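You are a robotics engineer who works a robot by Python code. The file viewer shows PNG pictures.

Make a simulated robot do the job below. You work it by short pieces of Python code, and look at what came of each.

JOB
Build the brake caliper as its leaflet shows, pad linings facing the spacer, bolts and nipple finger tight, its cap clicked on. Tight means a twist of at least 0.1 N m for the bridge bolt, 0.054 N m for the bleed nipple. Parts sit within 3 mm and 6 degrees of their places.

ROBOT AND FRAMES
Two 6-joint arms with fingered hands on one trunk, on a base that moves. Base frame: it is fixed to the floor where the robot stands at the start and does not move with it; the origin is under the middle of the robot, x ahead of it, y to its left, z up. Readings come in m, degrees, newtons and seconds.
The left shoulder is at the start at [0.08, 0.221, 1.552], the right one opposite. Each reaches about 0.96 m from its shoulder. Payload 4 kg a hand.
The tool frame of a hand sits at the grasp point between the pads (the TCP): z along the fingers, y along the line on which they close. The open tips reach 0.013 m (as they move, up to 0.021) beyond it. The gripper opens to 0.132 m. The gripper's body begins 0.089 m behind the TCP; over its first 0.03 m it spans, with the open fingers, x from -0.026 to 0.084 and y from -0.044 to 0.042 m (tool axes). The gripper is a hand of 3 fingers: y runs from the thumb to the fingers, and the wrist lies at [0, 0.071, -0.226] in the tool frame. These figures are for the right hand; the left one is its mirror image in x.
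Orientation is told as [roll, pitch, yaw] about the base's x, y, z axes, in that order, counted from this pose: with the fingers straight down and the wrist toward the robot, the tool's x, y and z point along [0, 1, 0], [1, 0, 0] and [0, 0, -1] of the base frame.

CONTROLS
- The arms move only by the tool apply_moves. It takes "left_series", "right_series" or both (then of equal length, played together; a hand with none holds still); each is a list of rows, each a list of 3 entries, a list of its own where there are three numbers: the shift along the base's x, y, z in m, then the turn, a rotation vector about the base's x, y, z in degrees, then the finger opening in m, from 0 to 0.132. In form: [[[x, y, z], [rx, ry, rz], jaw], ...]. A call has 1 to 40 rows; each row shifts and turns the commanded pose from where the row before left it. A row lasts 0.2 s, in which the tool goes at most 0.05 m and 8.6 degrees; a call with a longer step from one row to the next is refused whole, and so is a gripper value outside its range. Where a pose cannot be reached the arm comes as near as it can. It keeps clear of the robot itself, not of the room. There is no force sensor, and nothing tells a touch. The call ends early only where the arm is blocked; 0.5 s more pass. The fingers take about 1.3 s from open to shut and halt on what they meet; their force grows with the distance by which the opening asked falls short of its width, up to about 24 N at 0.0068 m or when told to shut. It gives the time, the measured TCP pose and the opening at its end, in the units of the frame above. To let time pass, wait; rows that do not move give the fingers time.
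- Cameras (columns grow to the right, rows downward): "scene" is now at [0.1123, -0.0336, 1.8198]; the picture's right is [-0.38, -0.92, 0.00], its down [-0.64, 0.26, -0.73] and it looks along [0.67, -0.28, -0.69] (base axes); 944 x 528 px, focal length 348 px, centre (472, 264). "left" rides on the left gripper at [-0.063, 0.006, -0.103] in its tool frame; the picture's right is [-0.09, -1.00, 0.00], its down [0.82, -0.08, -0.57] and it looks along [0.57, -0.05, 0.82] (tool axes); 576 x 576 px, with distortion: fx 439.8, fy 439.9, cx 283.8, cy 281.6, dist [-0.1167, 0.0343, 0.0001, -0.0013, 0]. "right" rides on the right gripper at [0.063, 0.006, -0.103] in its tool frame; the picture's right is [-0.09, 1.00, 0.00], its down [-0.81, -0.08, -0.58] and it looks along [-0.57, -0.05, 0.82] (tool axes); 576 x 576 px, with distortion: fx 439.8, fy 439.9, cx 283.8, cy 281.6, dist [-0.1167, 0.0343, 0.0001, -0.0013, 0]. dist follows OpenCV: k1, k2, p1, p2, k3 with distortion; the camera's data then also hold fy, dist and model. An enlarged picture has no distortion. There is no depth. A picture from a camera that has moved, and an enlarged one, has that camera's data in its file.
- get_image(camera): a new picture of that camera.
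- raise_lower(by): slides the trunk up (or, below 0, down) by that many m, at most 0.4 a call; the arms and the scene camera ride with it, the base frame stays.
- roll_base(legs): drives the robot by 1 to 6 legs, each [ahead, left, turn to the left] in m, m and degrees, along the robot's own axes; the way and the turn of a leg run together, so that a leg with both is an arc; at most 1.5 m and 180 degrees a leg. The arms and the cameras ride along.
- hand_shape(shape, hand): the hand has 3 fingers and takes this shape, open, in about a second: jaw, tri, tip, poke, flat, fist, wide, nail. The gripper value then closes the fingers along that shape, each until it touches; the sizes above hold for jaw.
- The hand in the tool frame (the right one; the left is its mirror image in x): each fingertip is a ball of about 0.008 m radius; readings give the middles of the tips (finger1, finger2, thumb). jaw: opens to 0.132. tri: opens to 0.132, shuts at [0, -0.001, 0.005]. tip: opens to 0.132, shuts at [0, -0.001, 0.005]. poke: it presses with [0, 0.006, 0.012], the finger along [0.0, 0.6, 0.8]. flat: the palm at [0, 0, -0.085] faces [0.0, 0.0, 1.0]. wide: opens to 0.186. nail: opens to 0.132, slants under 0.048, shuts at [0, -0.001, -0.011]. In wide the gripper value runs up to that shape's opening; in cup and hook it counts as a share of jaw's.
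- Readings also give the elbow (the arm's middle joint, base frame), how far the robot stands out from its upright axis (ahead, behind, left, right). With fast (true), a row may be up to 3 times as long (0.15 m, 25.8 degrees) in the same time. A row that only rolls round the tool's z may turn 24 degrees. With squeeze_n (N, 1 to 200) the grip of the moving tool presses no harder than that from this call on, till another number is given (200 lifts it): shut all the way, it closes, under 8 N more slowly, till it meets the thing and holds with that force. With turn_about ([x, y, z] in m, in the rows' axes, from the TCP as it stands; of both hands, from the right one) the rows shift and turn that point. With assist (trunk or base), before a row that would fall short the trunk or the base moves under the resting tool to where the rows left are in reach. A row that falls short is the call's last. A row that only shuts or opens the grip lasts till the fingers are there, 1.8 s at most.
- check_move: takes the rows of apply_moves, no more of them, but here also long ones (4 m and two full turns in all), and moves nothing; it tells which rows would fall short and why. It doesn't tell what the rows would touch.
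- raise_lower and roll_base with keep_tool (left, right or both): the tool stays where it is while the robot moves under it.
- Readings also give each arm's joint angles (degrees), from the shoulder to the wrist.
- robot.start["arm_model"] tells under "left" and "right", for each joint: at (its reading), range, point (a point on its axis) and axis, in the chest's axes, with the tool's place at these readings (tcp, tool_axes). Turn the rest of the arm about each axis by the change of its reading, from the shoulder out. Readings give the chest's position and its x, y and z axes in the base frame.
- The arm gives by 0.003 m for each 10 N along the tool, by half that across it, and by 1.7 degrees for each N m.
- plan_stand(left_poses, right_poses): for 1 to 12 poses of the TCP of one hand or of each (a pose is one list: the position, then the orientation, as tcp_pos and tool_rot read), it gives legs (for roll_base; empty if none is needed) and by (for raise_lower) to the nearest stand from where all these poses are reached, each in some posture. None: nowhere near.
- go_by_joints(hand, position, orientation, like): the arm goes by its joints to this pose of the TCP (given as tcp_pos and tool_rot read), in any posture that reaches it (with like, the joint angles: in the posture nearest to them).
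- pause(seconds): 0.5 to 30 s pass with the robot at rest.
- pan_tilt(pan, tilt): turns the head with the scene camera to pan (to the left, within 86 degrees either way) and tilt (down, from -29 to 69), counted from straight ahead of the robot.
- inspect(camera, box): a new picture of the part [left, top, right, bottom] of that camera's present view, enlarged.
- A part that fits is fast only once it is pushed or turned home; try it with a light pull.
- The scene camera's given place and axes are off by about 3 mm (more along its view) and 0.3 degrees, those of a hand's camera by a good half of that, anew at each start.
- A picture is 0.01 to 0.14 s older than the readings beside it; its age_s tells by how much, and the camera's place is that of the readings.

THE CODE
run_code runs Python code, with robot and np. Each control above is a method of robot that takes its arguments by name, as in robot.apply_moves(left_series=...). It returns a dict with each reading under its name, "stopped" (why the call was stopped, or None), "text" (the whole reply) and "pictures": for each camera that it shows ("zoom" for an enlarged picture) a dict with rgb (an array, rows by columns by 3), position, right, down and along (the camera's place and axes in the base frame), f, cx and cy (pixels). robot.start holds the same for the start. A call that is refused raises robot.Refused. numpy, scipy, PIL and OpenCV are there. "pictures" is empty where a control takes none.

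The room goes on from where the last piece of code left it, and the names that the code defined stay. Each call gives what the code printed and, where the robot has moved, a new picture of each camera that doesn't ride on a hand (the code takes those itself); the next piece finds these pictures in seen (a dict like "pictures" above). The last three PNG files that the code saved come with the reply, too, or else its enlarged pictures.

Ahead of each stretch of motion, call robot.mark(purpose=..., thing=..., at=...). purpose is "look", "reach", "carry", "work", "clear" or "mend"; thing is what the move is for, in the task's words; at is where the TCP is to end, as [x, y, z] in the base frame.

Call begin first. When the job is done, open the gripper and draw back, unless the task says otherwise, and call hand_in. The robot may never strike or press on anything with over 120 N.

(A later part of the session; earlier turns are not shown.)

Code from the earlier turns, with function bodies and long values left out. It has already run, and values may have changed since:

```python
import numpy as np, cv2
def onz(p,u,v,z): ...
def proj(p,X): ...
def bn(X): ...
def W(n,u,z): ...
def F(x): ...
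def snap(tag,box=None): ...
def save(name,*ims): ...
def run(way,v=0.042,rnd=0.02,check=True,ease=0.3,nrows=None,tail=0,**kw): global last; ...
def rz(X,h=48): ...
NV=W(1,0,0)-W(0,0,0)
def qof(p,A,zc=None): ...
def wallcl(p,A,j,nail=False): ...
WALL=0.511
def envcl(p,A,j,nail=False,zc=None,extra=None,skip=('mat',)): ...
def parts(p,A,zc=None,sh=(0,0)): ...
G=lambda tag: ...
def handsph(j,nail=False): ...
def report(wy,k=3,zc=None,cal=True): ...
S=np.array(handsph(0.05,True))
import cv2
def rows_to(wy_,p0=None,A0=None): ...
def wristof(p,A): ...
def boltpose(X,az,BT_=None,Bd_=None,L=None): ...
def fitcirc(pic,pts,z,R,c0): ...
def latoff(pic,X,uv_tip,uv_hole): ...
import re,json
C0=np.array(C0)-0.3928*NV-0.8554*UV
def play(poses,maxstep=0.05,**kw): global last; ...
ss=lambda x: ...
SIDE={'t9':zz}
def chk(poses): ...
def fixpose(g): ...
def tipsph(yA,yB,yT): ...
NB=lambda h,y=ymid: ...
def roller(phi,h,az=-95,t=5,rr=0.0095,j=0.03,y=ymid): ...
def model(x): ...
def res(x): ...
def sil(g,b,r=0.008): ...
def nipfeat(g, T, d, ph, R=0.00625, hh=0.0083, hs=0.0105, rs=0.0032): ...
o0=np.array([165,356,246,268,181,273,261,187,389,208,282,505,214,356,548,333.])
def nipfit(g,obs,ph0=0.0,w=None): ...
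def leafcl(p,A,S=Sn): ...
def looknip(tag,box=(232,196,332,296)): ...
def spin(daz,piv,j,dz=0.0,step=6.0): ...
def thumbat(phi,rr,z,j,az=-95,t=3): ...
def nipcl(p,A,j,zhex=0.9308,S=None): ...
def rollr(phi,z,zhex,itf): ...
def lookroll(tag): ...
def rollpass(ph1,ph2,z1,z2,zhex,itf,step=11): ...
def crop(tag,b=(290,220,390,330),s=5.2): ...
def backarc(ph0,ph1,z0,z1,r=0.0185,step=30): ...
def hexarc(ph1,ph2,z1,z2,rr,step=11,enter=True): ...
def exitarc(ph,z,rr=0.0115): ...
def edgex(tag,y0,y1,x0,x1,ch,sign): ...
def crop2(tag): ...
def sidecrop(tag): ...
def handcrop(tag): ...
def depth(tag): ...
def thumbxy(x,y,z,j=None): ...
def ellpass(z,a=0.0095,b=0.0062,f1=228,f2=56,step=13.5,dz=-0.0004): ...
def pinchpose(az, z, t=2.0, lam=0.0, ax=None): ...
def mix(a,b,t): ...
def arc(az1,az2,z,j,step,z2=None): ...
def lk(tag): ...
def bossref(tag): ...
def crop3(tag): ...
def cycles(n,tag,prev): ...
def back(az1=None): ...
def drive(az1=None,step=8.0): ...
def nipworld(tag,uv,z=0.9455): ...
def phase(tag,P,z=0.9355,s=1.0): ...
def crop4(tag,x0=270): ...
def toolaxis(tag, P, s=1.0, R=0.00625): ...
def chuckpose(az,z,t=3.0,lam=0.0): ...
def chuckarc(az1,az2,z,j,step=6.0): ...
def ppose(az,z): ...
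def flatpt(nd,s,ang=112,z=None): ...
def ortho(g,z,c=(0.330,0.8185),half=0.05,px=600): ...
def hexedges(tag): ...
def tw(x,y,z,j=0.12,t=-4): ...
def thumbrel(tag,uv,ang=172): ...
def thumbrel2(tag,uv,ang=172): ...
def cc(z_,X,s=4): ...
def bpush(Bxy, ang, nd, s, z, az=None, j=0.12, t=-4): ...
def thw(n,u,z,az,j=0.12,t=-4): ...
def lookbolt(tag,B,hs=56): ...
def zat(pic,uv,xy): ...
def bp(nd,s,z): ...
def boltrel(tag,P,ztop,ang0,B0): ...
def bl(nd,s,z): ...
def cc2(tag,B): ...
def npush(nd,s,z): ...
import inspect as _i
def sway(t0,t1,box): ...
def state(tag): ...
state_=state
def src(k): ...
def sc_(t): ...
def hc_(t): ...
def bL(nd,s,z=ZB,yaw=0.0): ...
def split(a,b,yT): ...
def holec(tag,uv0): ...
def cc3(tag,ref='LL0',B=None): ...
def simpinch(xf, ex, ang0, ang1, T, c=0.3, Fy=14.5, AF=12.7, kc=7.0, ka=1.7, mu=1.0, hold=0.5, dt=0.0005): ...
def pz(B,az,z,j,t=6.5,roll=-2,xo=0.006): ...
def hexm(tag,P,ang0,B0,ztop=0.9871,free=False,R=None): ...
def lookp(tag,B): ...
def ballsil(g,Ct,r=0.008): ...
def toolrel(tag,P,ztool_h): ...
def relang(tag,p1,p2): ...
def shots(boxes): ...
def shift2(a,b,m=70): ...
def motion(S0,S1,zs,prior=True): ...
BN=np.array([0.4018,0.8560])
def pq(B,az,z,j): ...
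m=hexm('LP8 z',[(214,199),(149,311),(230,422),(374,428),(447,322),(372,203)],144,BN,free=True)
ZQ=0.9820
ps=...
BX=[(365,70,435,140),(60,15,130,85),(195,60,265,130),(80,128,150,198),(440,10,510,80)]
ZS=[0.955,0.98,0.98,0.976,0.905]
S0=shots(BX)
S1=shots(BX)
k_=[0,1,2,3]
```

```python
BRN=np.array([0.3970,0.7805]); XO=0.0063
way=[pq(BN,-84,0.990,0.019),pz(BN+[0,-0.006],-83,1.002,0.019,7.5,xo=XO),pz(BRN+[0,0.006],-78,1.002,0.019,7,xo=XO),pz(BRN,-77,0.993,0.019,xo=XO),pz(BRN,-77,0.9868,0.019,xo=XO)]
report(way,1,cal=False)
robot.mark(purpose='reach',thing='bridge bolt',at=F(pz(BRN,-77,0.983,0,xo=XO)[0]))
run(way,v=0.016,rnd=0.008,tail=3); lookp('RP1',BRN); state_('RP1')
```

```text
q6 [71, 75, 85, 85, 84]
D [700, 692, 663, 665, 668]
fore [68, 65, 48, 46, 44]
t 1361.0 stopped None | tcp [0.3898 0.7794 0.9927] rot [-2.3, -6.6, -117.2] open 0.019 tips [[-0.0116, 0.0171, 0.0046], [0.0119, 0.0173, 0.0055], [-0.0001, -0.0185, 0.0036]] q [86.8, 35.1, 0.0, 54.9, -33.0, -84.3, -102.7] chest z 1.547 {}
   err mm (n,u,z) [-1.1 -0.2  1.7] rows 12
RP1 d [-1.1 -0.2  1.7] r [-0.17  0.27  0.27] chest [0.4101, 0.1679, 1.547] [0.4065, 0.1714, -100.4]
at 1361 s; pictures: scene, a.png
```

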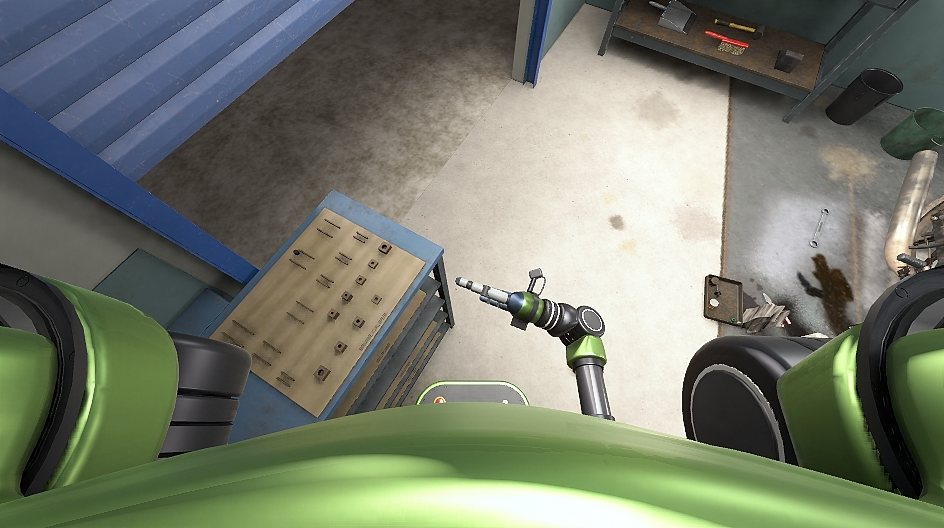

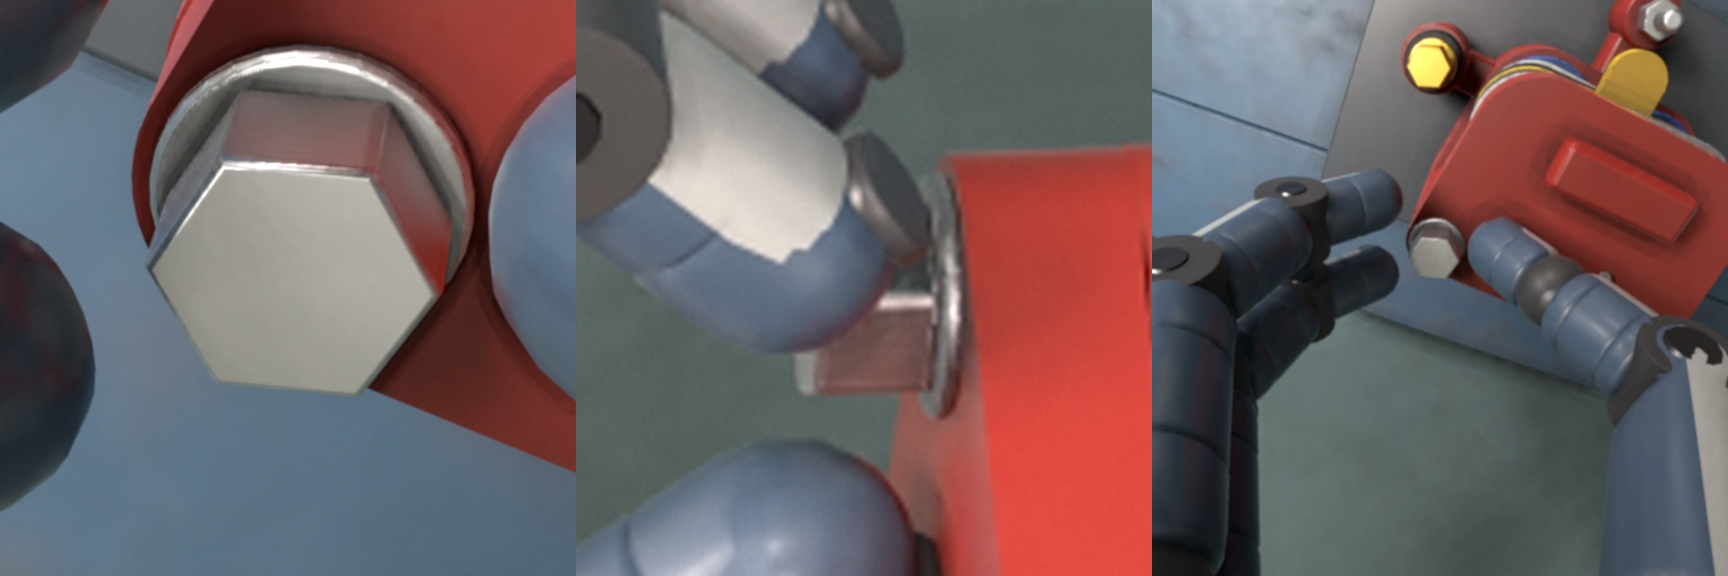

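```python
m=hexm('RP1 z',[(224,163),(149,268),(217,381),(361,394),(438,294),(375,172)],134,BRN,free=True); print(m)
print(hexm('RP1 z',[(224,163),(149,268),(217,381),(361,394),(438,294),(375,172)],134,BRN))
```

```text
{'res': 0.12, 'axis': array([0.3959, 0.7805]), 'z': 0.9879, 'flat': 136.4, 'tool': array([ 6.9, -0.2,  4.7]), 'cmdaxis': array([0.3975, 0.7808, 0.9861])}
{'res': 0.17, 'axis': array([0.3963, 0.7805]), 'z': 0.9871, 'flat': 136.4, 'tool': array([ 7.4, -0.3,  5.4]), 'cmdaxis': array([0.398 , 0.7808, 0.9853])}
at 1361 s; pictures: none, as the robot has not moved
```

```python
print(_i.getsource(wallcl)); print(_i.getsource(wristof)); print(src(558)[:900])
BRN=np.array([0.3976,0.7808])
for az in (-40,0,40,60,75,90,104,130,164):
    p_,A_,j_=pz(BRN,az,0.984,0.018,6.5); o=parts(p_,A_); q=qof(p_,A_)
    body=np.array([[x,y,z] for x in (-0.084,0.026) for y in (-0.044,0.042) for z in (-0.089,-0.119)])
    cam=np.array([[-0.063,0.006,-0.103]])
    print(az,o and (int(o['D']*1000),int(o['q6']),int(min(o['fore'],o['wr'],o['hand'])*1000)),None if q is None else np.round(q[[4,6]]),'wrist n %.3f'%wristof(p_,A_)[0],'box n %.3f'%max(bn(p_+A_@b)[0] for b in body),'cam n %.3f'%bn(p_+A_@cam[0])[0])
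```

```text
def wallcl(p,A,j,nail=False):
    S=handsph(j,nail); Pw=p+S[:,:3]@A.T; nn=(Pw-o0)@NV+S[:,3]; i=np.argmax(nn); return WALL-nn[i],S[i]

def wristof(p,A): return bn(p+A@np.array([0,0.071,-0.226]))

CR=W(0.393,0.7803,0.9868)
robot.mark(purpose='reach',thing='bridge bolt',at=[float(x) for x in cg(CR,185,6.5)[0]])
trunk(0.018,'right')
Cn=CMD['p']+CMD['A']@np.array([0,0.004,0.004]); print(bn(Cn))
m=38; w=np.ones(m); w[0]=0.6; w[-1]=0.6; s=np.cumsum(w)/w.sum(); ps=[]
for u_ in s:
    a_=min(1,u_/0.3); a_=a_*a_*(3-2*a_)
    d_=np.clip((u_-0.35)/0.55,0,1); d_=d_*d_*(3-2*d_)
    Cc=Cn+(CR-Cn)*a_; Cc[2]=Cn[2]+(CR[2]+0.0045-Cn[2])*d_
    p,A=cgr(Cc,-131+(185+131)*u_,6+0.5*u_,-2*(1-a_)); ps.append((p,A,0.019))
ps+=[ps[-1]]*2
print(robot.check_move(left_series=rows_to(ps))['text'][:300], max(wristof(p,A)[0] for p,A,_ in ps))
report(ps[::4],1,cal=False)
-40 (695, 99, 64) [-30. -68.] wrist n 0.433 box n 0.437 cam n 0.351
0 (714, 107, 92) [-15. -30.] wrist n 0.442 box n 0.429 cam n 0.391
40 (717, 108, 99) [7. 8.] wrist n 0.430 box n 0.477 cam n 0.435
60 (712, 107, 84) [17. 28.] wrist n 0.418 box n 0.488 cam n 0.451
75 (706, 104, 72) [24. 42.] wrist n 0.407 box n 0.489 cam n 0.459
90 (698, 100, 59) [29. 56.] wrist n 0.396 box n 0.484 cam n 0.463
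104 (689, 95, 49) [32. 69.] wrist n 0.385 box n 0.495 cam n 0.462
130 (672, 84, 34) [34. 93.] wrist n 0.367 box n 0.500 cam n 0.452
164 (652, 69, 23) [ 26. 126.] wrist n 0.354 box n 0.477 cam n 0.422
at 1361 s; pictures: none, as the robot has not moved
```

```python
print(WALL, bn(o0))
for B in (np.array([0.392,0.7815]),BRN):
    print([(az,int(wallcl(*pz(B,az,0.984,0.018,6.5))[0]*1000)) for az in (-40,-20,0,20,40,60,75,90,104,116,130,160)])
S=handsph(0.018); print(np.round(S[np.argsort(-np.abs(S[:,0])-S[:,3])[:6]],3))
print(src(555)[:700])
save('a.png',rz(W(0.42,0.80,1.08),150)['rgb'])
```

```text
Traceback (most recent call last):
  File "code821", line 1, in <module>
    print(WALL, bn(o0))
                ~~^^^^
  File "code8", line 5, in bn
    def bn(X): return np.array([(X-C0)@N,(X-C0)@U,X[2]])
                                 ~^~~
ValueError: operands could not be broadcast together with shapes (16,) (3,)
at 1361 s; pictures: none, as the robot has not moved
```

```python
print(WALL)
def wcl(p,A,j):
    S=handsph(j); Pw=p+S[:,:3]@A.T; nn=(Pw-C0)@NV+S[:,3]; i=np.argmax(nn); return int((WALL-nn[i])*1000),round(float(S[i,2]),2)
for B in (np.array([0.392,0.7815]),BRN):
    print([(az,wcl(*pz(B,az,0.984,0.018,6.5))) for az in (-40,-20,0,20,40,60,75,90,104,116,130,160)])
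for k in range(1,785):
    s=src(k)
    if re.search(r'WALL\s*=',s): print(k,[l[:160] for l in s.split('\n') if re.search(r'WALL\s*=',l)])
g=fixpose(G('RP1')); print([np.round(bn(onz(g,x,y,0.8904)),3) for x,y in [(215,312),(440,397)]])
save('a.png',rz(W(0.42,0.80,1.08),150)['rgb'])
```

```text
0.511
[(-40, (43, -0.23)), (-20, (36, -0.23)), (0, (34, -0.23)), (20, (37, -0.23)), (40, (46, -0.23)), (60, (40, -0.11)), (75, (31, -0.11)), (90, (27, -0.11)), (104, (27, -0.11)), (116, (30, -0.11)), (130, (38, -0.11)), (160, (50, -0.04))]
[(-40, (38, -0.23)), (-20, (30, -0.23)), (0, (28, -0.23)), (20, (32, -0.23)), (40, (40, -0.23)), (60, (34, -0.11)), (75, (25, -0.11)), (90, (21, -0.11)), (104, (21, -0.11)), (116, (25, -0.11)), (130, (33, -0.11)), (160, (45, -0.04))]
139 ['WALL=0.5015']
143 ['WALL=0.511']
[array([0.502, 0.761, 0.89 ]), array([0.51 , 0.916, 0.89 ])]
at 1361 s; pictures: a.png
```

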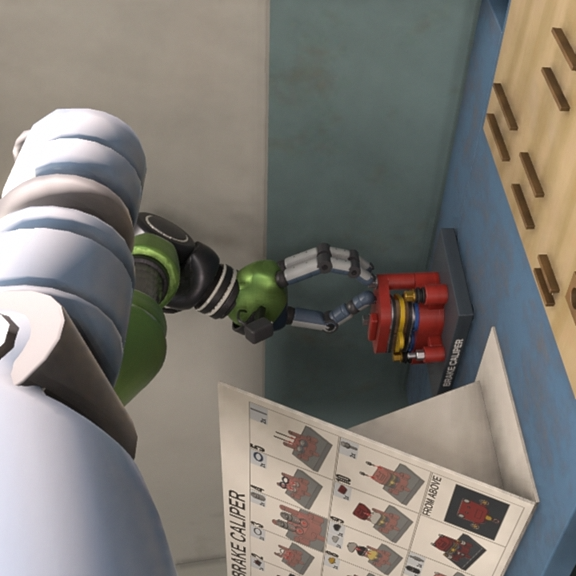

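```python
m_=24; w=np.ones(m_); w[0]=w[-1]=0.45; s_=np.cumsum(w)/w.sum(); ps=[]
for u_ in s_:
    hump=ss(u_/0.15)*(1-ss((u_-0.80)/0.2)); side=ss((u_-0.12)/0.2)*(1-ss((u_-0.6)/0.2))
    ps.append(pz(BRN-[0.005*side,0],-77+181*u_,0.9868+0.0135*hump,0.019,6.5+2*side,xo=XO))
ps+=[ps[-1]]*3
ck=robot.check_move(left_series=rows_to(ps))['text']; print(ck[:60],min(wcl(*p)[0] for p in ps)); report(ps[:24:3],1,cal=False)
if ck.startswith('every'):
    robot.mark(purpose='reach',thing='bridge bolt',at=F(ps[-1][0]))
    play(ps); lookp('RP2',BRN); state_('RP2')
```

```text
every row is in reach
left fingertips at the last pose, as n 20
q6 [86, 98, 107, 113, 116, 115, 109, 101]
D [671, 680, 687, 694, 698, 701, 702, 694]
fore [47, 60, 63, 70, 74, 76, 76, 58]
t 1366.5 stopped None | tcp [0.4049 0.7824 0.99  ] rot [-2.0, -6.5, 63.3] open 0.0199 tips [[-0.0116, 0.0171, 0.0046], [0.0119, 0.0173, 0.0055], [0.0, -0.0191, 0.0049]] q [94.9, 40.6, 0.0, 45.1, 31.9, -96.2, 68.7] chest z 1.547 {}
   err mm [ 1.2  0.6 -1. ]
RP2 d [ 1.2  0.6 -1. ] r [-0.   0.  -0.2] chest [0.4108, 0.1679, 1.547] [0.4065, 0.1714, -100.4]
at 1367 s; pictures: scene, a.png
```

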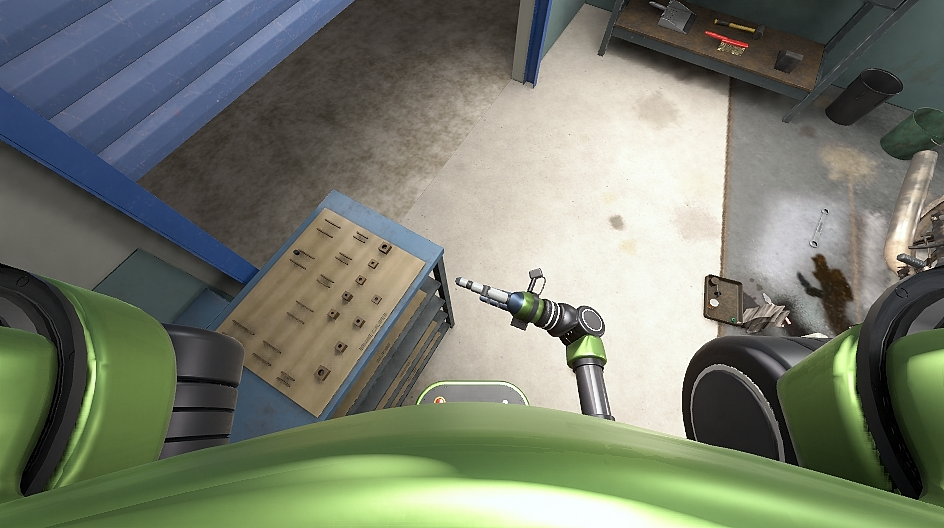

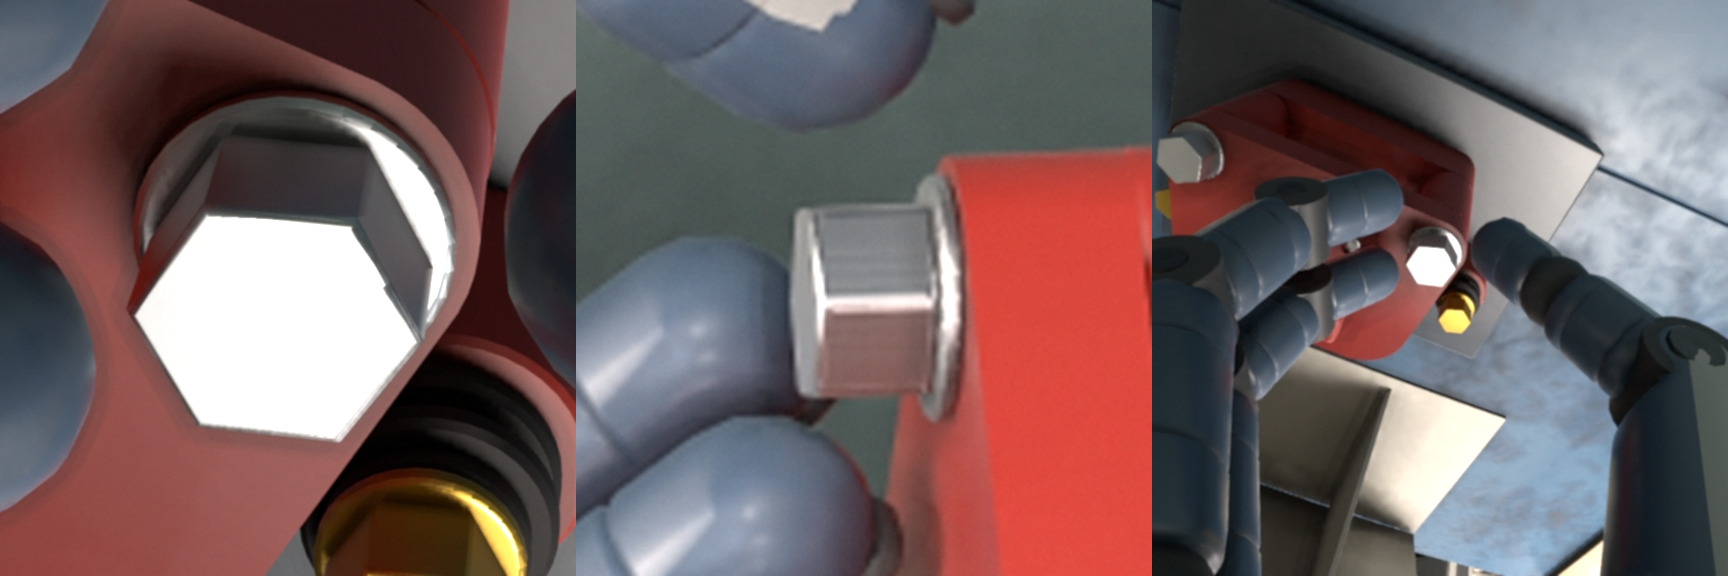

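```python
PR2=[(203,211),(131,315),(198,426),(340,442),(422,344),(356,221)]
m=hexm('RP2 z',PR2,134,BRN,free=True); print(m); print(hexm('RP2 z',PR2,134,BRN))
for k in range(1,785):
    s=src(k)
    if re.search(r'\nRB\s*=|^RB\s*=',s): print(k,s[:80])
```

```text
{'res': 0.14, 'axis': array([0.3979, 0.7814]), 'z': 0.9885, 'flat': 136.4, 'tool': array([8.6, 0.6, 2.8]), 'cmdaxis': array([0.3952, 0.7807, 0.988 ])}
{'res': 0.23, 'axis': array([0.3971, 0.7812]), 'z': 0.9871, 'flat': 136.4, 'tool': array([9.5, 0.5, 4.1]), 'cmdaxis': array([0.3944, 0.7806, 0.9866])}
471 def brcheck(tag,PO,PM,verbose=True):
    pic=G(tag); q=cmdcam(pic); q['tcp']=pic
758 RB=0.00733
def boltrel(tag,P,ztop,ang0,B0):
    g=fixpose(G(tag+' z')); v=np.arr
at 1367 s; pictures: none, as the robot has not moved
```

```python
BRN=np.array([0.3949,0.7807]); XO=0.0068; TP=7.5; ZQ=0.9828
robot.mark(purpose='work',thing='bridge bolt',at=F(pq(BRN,80,ZQ,0)[0]))
ps=[pq(BRN,104,0.9852,0.016),pq(BRN,104,0.9838,0.0125),pq(BRN,104,ZQ,0.0125),pq(BRN,104,ZQ,0.0125),pq(BRN,104,ZQ,0.0),pq(BRN,104,ZQ,0.0),pq(BRN,104,ZQ,0.0)]+[pq(BRN,a,ZQ,0.0) for a in (100,94,92,92,92)]
play(ps); lookp('RP3',BRN); state_('RP3')
```

```text
t 1369.0 stopped None | tcp [0.4018 0.7795 0.9884] rot [-2.0, -7.5, 51.7] open 0.0071 tips [[-0.0122, -0.0039, -0.0001], [0.0117, 0.0118, 0.004], [-0.0002, -0.0114, 0.0024]] q [94.4, 41.8, 0.0, 42.5, 28.5, -100.1, 58.2] chest z 1.5492 {}
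   err mm [ 0.3 -0.8  1.4]
RP3 d [ 0.3 -0.8  1.4] r [ 0.  -0.   0.2] chest [0.4092, 0.168, 1.5492] [0.4065, 0.1714, -100.4]
at 1369 s; pictures: scene, a.png
```

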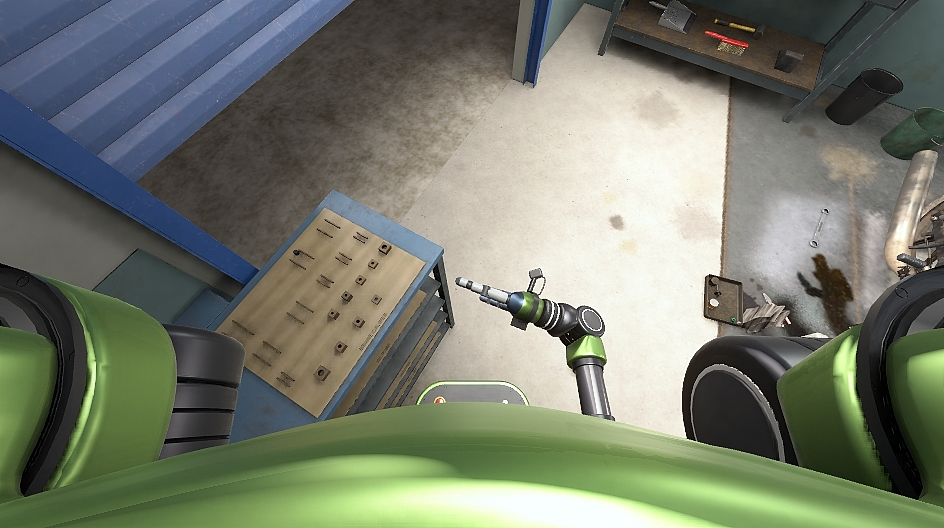

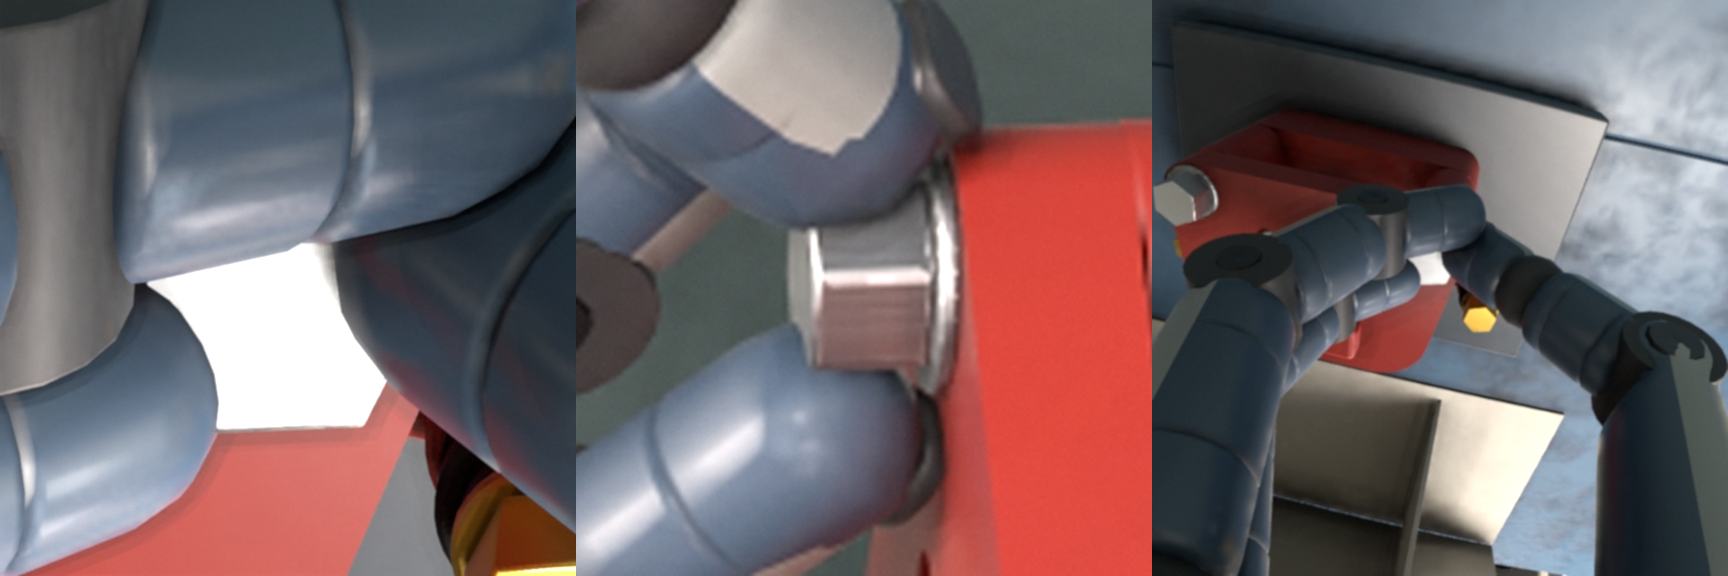

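```python
print(relang('RP2',(198,426),(340,442))); print(relang('RP3',(216,432),(364,428)))
def sidecorner(tag,B):
    z_=SIDE[tag]; c=proj(z_,W(B[0],B[1],0.983)).astype(int); return cv2.resize(np.clip(z_['rgb'][c[1]-75:c[1]+75,c[0]-60:c[0]+90]*1.3,0,255).astype(np.uint8),(600,600),interpolation=cv2.INTER_CUBIC)
save('a.png',sidecorner('RP2',BRN),sidecorner('RP3',BRN))
```

```text
flat 135.6  rel to y 31.8  pinch line 18.2  lag 13.5
flat 134.2  rel to y 41.9  pinch line 27.3  lag 14.5
at 1369 s; pictures: a.png
```

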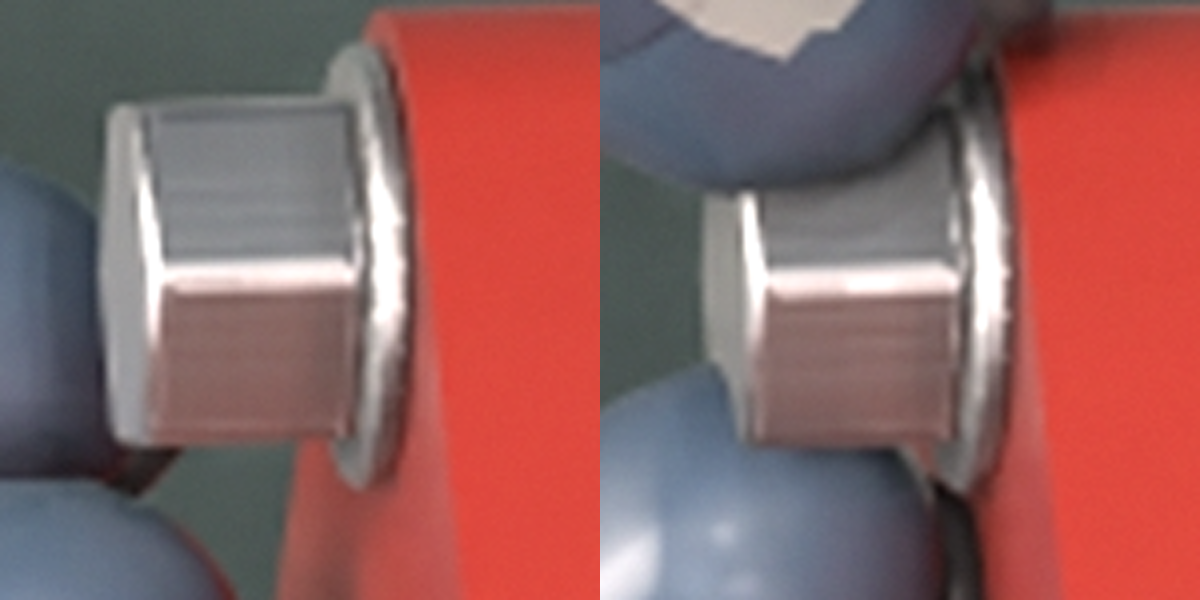

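```python
play([pq(BRN,89,ZQ,0.0)]*3); lookp('RP4',BRN); state_('RP4')
BX=[(420,85,490,155),(100,95,170,165),(295,285,365,355),(375,375,445,445),(15,165,85,235),(0,0,70,70)]; ZS=[0.905,0.977,0.955,1.02,0.985,0.905]
S0=shots(BX); save('b.png',*[cv2.resize(s['rgb'],(240,240)) for s in S0])
```

```text
t 1369.8 stopped None | tcp [0.4025 0.7772 0.9877] rot [-1.9, -7.6, 48.6] open 0.0038 tips [[-0.0125, -0.0092, -0.0027], [0.0124, 0.0091, 0.0043], [-0.0003, -0.0046, 0.0]] q [94.2, 42.3, 0.0, 41.3, 27.6, -101.1, 55.3] chest z 1.5492 {}
   err mm [ 1.  -2.8  0.7]
RP4 d [ 1.  -2.8  0.7] r [0.1  0.1  0.11] chest [0.4093, 0.1679, 1.5492] [0.4065, 0.1714, -100.4]
at 1370 s; pictures: scene, a.png, b.png
```

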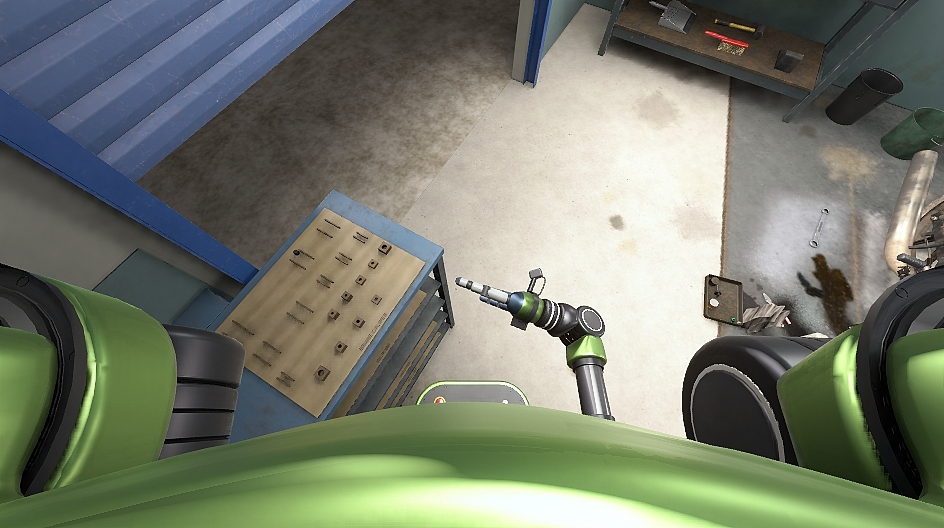

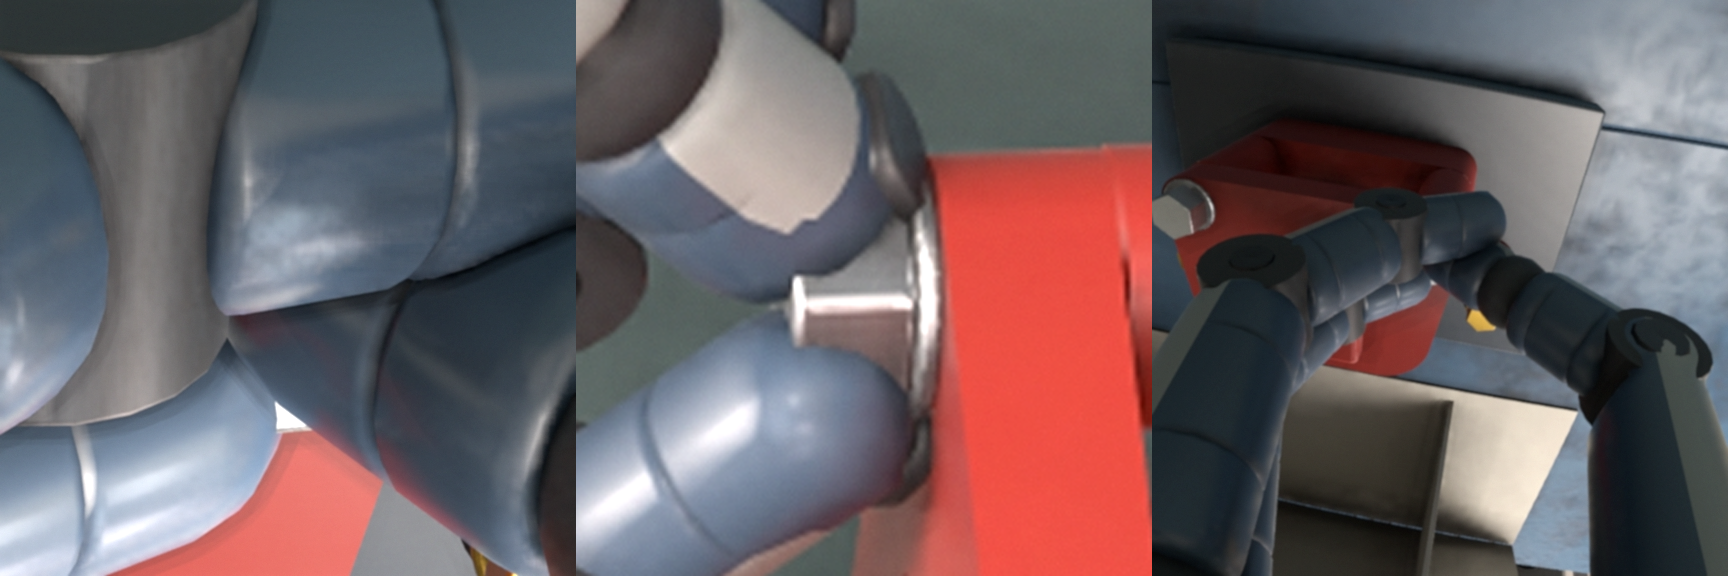

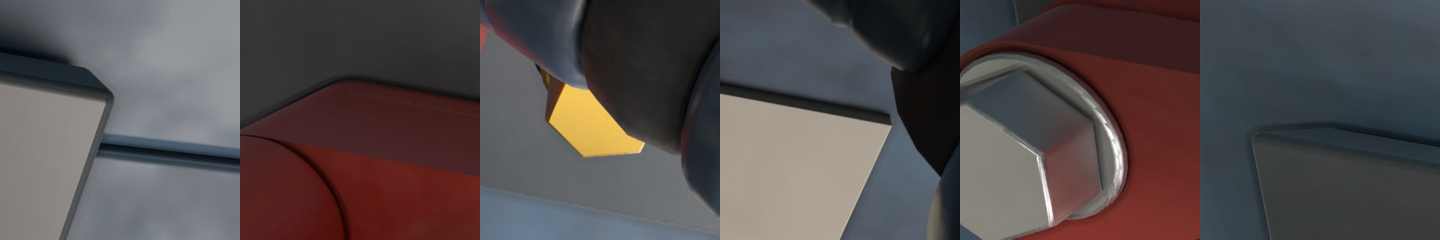

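```python
S0=shots(BX); snap('RP4b'); 
play([pq(BRN,89,ZQ+0.0012,0.019)]*4); S1=shots(BX); lookp('RP5',BRN); state_('RP5')
k_=[0,1,4,5]; print(motion([S0[i] for i in k_],[S1[i] for i in k_],[ZS[i] for i in k_]))
save('b.png',sidecorner('RP2',BRN),sidecorner('RP4',BRN),sidecorner('RP5',BRN))
```

```text
t 1371.1 stopped None | tcp [0.4003 0.7806 0.9885] rot [-2.0, -7.5, 48.5] open 0.0199 tips [[-0.0123, 0.0154, 0.0042], [0.0121, 0.0185, 0.0053], [0.0001, -0.0194, 0.004]] q [94.3, 42.2, 0.0, 41.7, 27.6, -101.2, 55.3] chest z 1.5471 {}
   err mm [-1.3  0.6  0.3]
RP5 d [-1.3  0.6  0.3] r [ 0.  0. -0.] chest [0.409, 0.1671, 1.5471] [0.4065, 0.1715, -100.4]
('move tool xyz mm', array([ 0.34,  1.57, -0.99]), 'rot deg', array([ 0.414, -0.099,  0.055]), 'sd yaw', np.float64(0.009), 'res', 5.94, [1.0, 0.97, 0.96, 0.98])
at 1371 s; pictures: scene, a.png, b.png
```

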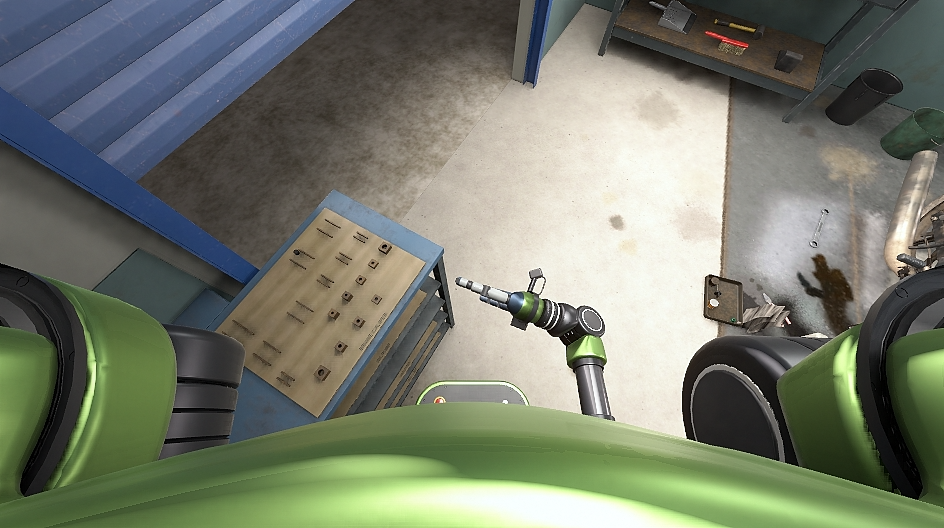

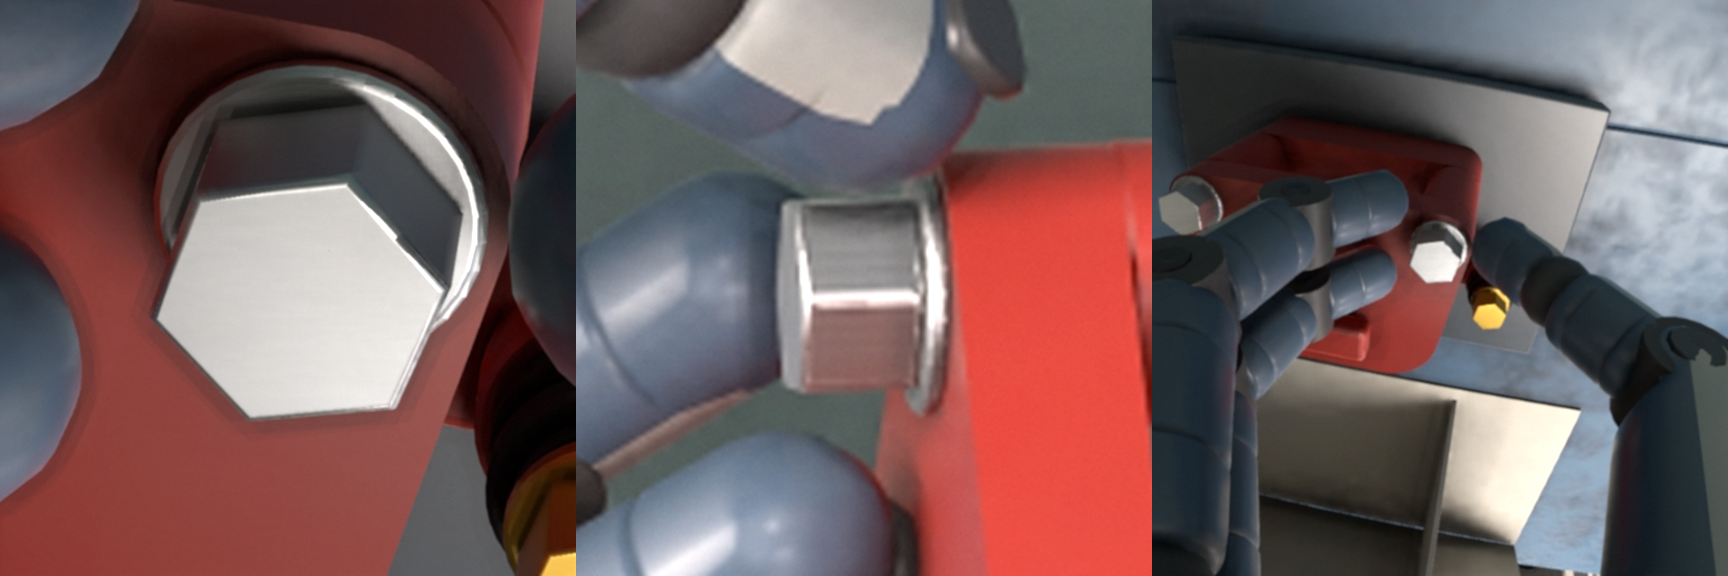

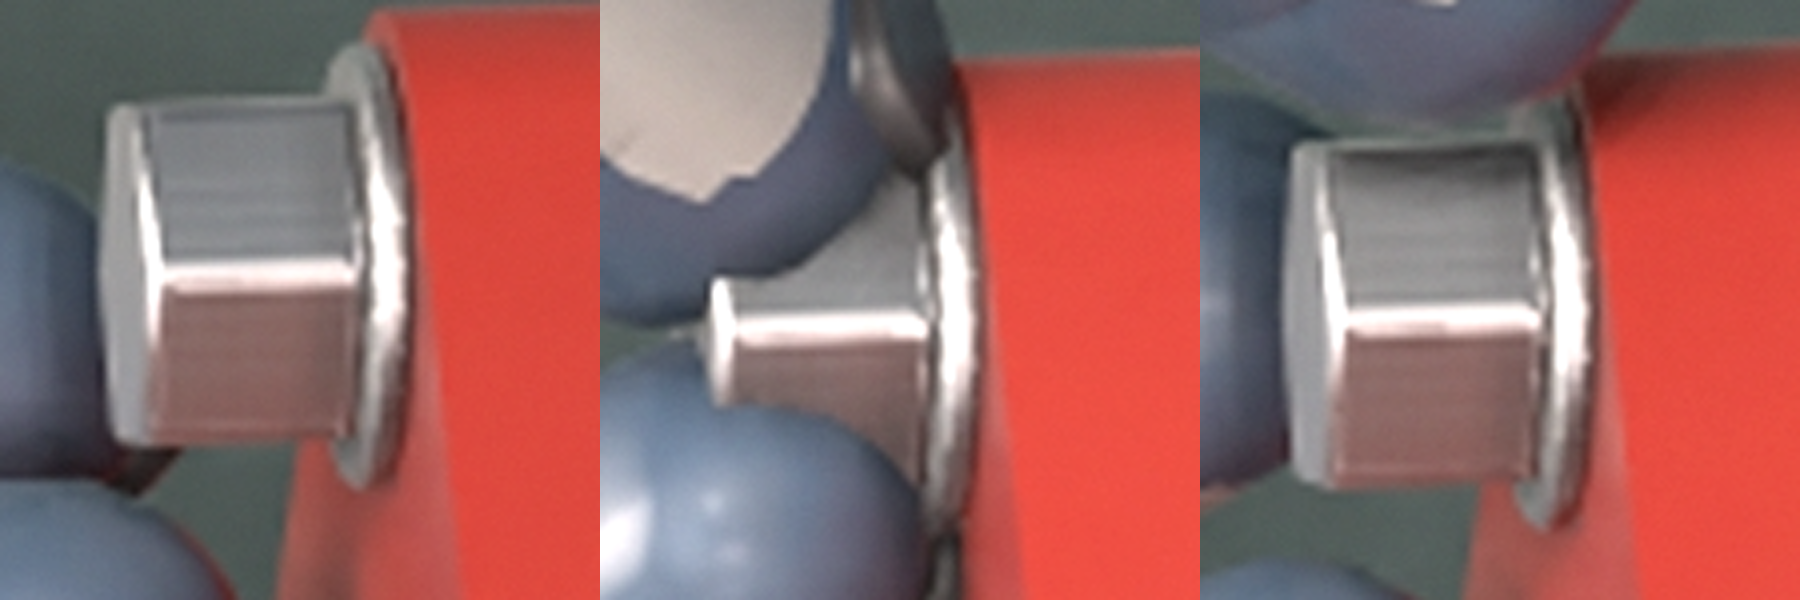

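```python
print(hexm('RP5 z',[(200,197),(155,319),(250,420),(395,409),(447,289),(350,181)],134,BRN,free=True))
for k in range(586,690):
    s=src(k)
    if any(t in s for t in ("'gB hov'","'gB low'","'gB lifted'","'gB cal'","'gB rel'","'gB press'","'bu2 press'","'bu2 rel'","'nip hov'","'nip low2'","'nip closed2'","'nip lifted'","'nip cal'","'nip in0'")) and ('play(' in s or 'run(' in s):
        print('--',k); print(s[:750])
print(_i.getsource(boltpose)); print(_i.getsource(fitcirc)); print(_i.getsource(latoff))
```

```text
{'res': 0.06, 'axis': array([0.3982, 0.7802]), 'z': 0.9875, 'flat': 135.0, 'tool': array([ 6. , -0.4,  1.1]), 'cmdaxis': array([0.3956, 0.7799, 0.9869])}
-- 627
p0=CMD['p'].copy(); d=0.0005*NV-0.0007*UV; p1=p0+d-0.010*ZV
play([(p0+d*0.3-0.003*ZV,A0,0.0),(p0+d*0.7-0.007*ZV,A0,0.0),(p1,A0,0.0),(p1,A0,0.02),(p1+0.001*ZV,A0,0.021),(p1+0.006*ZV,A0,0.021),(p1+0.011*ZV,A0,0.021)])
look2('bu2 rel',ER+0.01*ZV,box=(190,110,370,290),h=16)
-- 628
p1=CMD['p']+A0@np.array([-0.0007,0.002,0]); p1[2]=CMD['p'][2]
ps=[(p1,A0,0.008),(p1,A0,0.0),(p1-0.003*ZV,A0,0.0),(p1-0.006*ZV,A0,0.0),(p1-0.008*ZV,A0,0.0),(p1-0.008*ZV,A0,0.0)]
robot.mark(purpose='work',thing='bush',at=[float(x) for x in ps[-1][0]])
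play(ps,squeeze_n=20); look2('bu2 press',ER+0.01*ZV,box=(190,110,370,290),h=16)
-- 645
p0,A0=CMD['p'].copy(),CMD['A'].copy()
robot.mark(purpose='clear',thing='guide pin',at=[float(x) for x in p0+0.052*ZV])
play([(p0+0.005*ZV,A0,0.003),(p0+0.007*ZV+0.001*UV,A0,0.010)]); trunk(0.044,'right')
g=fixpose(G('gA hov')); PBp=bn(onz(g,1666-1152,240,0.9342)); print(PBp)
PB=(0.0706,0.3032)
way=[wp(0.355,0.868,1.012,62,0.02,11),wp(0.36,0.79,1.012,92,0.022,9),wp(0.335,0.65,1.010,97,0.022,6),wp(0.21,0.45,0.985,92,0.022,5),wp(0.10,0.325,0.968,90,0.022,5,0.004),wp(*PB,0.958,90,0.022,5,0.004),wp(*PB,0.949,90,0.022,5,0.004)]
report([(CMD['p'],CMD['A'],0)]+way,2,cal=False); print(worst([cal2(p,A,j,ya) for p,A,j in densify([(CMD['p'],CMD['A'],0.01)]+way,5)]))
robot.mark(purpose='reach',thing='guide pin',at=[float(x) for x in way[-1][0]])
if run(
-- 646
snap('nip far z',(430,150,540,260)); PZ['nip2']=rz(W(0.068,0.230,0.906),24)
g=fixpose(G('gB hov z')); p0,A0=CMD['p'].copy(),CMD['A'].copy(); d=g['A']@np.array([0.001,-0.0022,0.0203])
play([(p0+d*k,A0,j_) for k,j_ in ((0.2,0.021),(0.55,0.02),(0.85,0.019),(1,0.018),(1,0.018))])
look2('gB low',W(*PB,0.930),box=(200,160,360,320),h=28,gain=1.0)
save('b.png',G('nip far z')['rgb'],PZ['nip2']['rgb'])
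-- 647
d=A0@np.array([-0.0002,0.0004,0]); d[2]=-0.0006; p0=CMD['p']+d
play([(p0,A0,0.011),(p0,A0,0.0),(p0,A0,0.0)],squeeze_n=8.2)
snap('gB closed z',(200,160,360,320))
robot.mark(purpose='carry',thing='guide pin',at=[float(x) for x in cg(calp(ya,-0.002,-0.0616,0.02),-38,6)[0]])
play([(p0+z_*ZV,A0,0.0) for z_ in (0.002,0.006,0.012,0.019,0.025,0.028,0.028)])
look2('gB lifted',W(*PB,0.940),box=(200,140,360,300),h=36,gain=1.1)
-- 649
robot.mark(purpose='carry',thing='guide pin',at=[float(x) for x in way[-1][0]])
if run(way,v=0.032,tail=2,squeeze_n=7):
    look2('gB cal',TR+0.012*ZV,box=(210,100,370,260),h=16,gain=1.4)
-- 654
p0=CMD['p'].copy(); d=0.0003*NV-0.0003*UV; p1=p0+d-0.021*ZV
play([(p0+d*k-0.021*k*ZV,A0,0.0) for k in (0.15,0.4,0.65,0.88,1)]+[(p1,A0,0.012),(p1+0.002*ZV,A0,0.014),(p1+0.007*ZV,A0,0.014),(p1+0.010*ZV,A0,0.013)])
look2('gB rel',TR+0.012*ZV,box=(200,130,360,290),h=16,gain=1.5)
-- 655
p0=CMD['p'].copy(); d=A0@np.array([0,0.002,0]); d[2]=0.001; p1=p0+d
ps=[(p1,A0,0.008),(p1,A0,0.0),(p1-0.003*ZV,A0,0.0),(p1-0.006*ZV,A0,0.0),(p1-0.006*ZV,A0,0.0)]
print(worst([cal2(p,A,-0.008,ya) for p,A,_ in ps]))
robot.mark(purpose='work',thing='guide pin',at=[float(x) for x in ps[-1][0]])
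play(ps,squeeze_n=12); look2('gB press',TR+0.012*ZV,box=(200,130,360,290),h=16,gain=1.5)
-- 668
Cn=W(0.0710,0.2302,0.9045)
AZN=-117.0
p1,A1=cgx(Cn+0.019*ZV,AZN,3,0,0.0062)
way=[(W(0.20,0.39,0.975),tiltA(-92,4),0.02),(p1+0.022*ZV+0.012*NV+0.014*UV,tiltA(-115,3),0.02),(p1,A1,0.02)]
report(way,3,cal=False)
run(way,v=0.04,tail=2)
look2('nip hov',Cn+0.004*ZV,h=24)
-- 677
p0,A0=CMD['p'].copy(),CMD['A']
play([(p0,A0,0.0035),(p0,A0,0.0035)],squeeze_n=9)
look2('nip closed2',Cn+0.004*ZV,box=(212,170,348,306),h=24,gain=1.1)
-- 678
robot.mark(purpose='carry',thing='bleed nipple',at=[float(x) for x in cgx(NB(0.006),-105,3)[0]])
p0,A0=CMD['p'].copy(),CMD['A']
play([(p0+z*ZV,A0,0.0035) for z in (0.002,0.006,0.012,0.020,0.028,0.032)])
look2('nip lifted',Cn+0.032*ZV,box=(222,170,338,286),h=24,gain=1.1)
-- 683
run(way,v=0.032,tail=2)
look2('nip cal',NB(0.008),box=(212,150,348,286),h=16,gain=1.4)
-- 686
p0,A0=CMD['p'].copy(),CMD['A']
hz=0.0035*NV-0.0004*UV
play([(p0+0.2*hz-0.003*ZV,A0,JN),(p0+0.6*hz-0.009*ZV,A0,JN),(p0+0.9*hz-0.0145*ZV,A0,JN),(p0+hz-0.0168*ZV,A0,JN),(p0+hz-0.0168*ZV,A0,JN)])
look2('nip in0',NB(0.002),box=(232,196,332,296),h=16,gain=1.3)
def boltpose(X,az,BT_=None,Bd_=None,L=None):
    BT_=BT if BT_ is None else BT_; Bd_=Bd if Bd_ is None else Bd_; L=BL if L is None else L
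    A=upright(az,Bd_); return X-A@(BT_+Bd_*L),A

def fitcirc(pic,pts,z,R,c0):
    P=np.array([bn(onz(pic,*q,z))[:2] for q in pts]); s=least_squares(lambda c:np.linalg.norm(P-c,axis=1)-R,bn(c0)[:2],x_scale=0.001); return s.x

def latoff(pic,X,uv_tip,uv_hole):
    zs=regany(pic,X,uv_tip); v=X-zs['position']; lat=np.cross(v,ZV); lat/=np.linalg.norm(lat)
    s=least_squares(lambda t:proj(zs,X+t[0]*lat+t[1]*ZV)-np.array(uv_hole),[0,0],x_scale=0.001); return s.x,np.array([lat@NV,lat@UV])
at 1371 s; pictures: none, as the robot has not moved
```

```python
g=fixpose(G('RP1')); print('nipple top seen at',np.round(bn(onz(g,1668-1152,19,0.9455)),4))
g=fixpose(G('LP4')); print('nipple top seen at',np.round(bn(onz(g,1212-1152,64,0.9455)),4))
NN=np.array([0.3160,0.8240]); CAP=np.array([0.355,0.231])
for du in (-0.09,-0.11,-0.13):
    for zc in (None,1.579):
        s=''
        for nm,(p_,A_,j_) in [('nip-100',pz(NN,-100,0.944,0.01,3,0)),('nip-112',pz(NN,-112,0.944,0.01,3,0)),('nip hi',pz(NN-[0.005,0.015],-105,0.975,0.01,3,0)),('cap-100',pz(CAP,-100,0.901,0.01,3,0)),('cap-112',pz(CAP,-112,0.901,0.01,3,0))]:
            o=parts(p_,A_,zc,sh=(0,du)); s+=' %s:'%nm+('None' if o is None else '%d/%d/%d'%(o['D']*1000,o['q6'],min(o['fore'],o['wr'],o['hand'])*1000))
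        print(du,zc,s)
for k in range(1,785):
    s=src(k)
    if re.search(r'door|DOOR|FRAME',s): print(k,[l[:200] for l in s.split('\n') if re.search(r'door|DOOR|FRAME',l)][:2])
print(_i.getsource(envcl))
zc_=rz(W(0.355,0.231,0.897),16); save('a.png',zc_['rgb'],rz(W(0.355,0.30,0.99),200)['rgb'])
```

```text
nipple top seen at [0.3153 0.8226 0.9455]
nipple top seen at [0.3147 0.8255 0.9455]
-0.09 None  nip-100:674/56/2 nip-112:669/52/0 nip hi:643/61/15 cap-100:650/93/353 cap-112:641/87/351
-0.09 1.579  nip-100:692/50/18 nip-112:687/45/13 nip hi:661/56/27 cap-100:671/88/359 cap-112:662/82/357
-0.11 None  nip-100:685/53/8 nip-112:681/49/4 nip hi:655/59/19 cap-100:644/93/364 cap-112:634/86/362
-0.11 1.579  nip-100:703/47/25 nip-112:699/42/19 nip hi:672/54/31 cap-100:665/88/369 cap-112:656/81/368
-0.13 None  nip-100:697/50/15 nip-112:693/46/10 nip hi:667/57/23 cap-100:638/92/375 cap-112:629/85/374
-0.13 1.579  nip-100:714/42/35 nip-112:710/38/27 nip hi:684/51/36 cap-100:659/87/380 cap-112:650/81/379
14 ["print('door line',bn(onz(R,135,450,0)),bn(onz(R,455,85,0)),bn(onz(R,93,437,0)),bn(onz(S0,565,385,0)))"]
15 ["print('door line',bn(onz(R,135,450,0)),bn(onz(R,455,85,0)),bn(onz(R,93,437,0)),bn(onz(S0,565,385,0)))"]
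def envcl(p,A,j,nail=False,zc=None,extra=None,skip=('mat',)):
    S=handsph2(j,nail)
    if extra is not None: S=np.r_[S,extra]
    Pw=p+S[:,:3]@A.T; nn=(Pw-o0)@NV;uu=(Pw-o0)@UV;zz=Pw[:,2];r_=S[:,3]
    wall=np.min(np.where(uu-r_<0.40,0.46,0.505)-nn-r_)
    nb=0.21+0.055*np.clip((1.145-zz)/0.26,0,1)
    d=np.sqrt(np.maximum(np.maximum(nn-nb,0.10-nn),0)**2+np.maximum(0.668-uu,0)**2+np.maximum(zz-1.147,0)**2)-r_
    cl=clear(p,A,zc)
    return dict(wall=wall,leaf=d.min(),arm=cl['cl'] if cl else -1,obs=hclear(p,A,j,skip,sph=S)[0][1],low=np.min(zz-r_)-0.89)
at 1371 s; pictures: a.png
```

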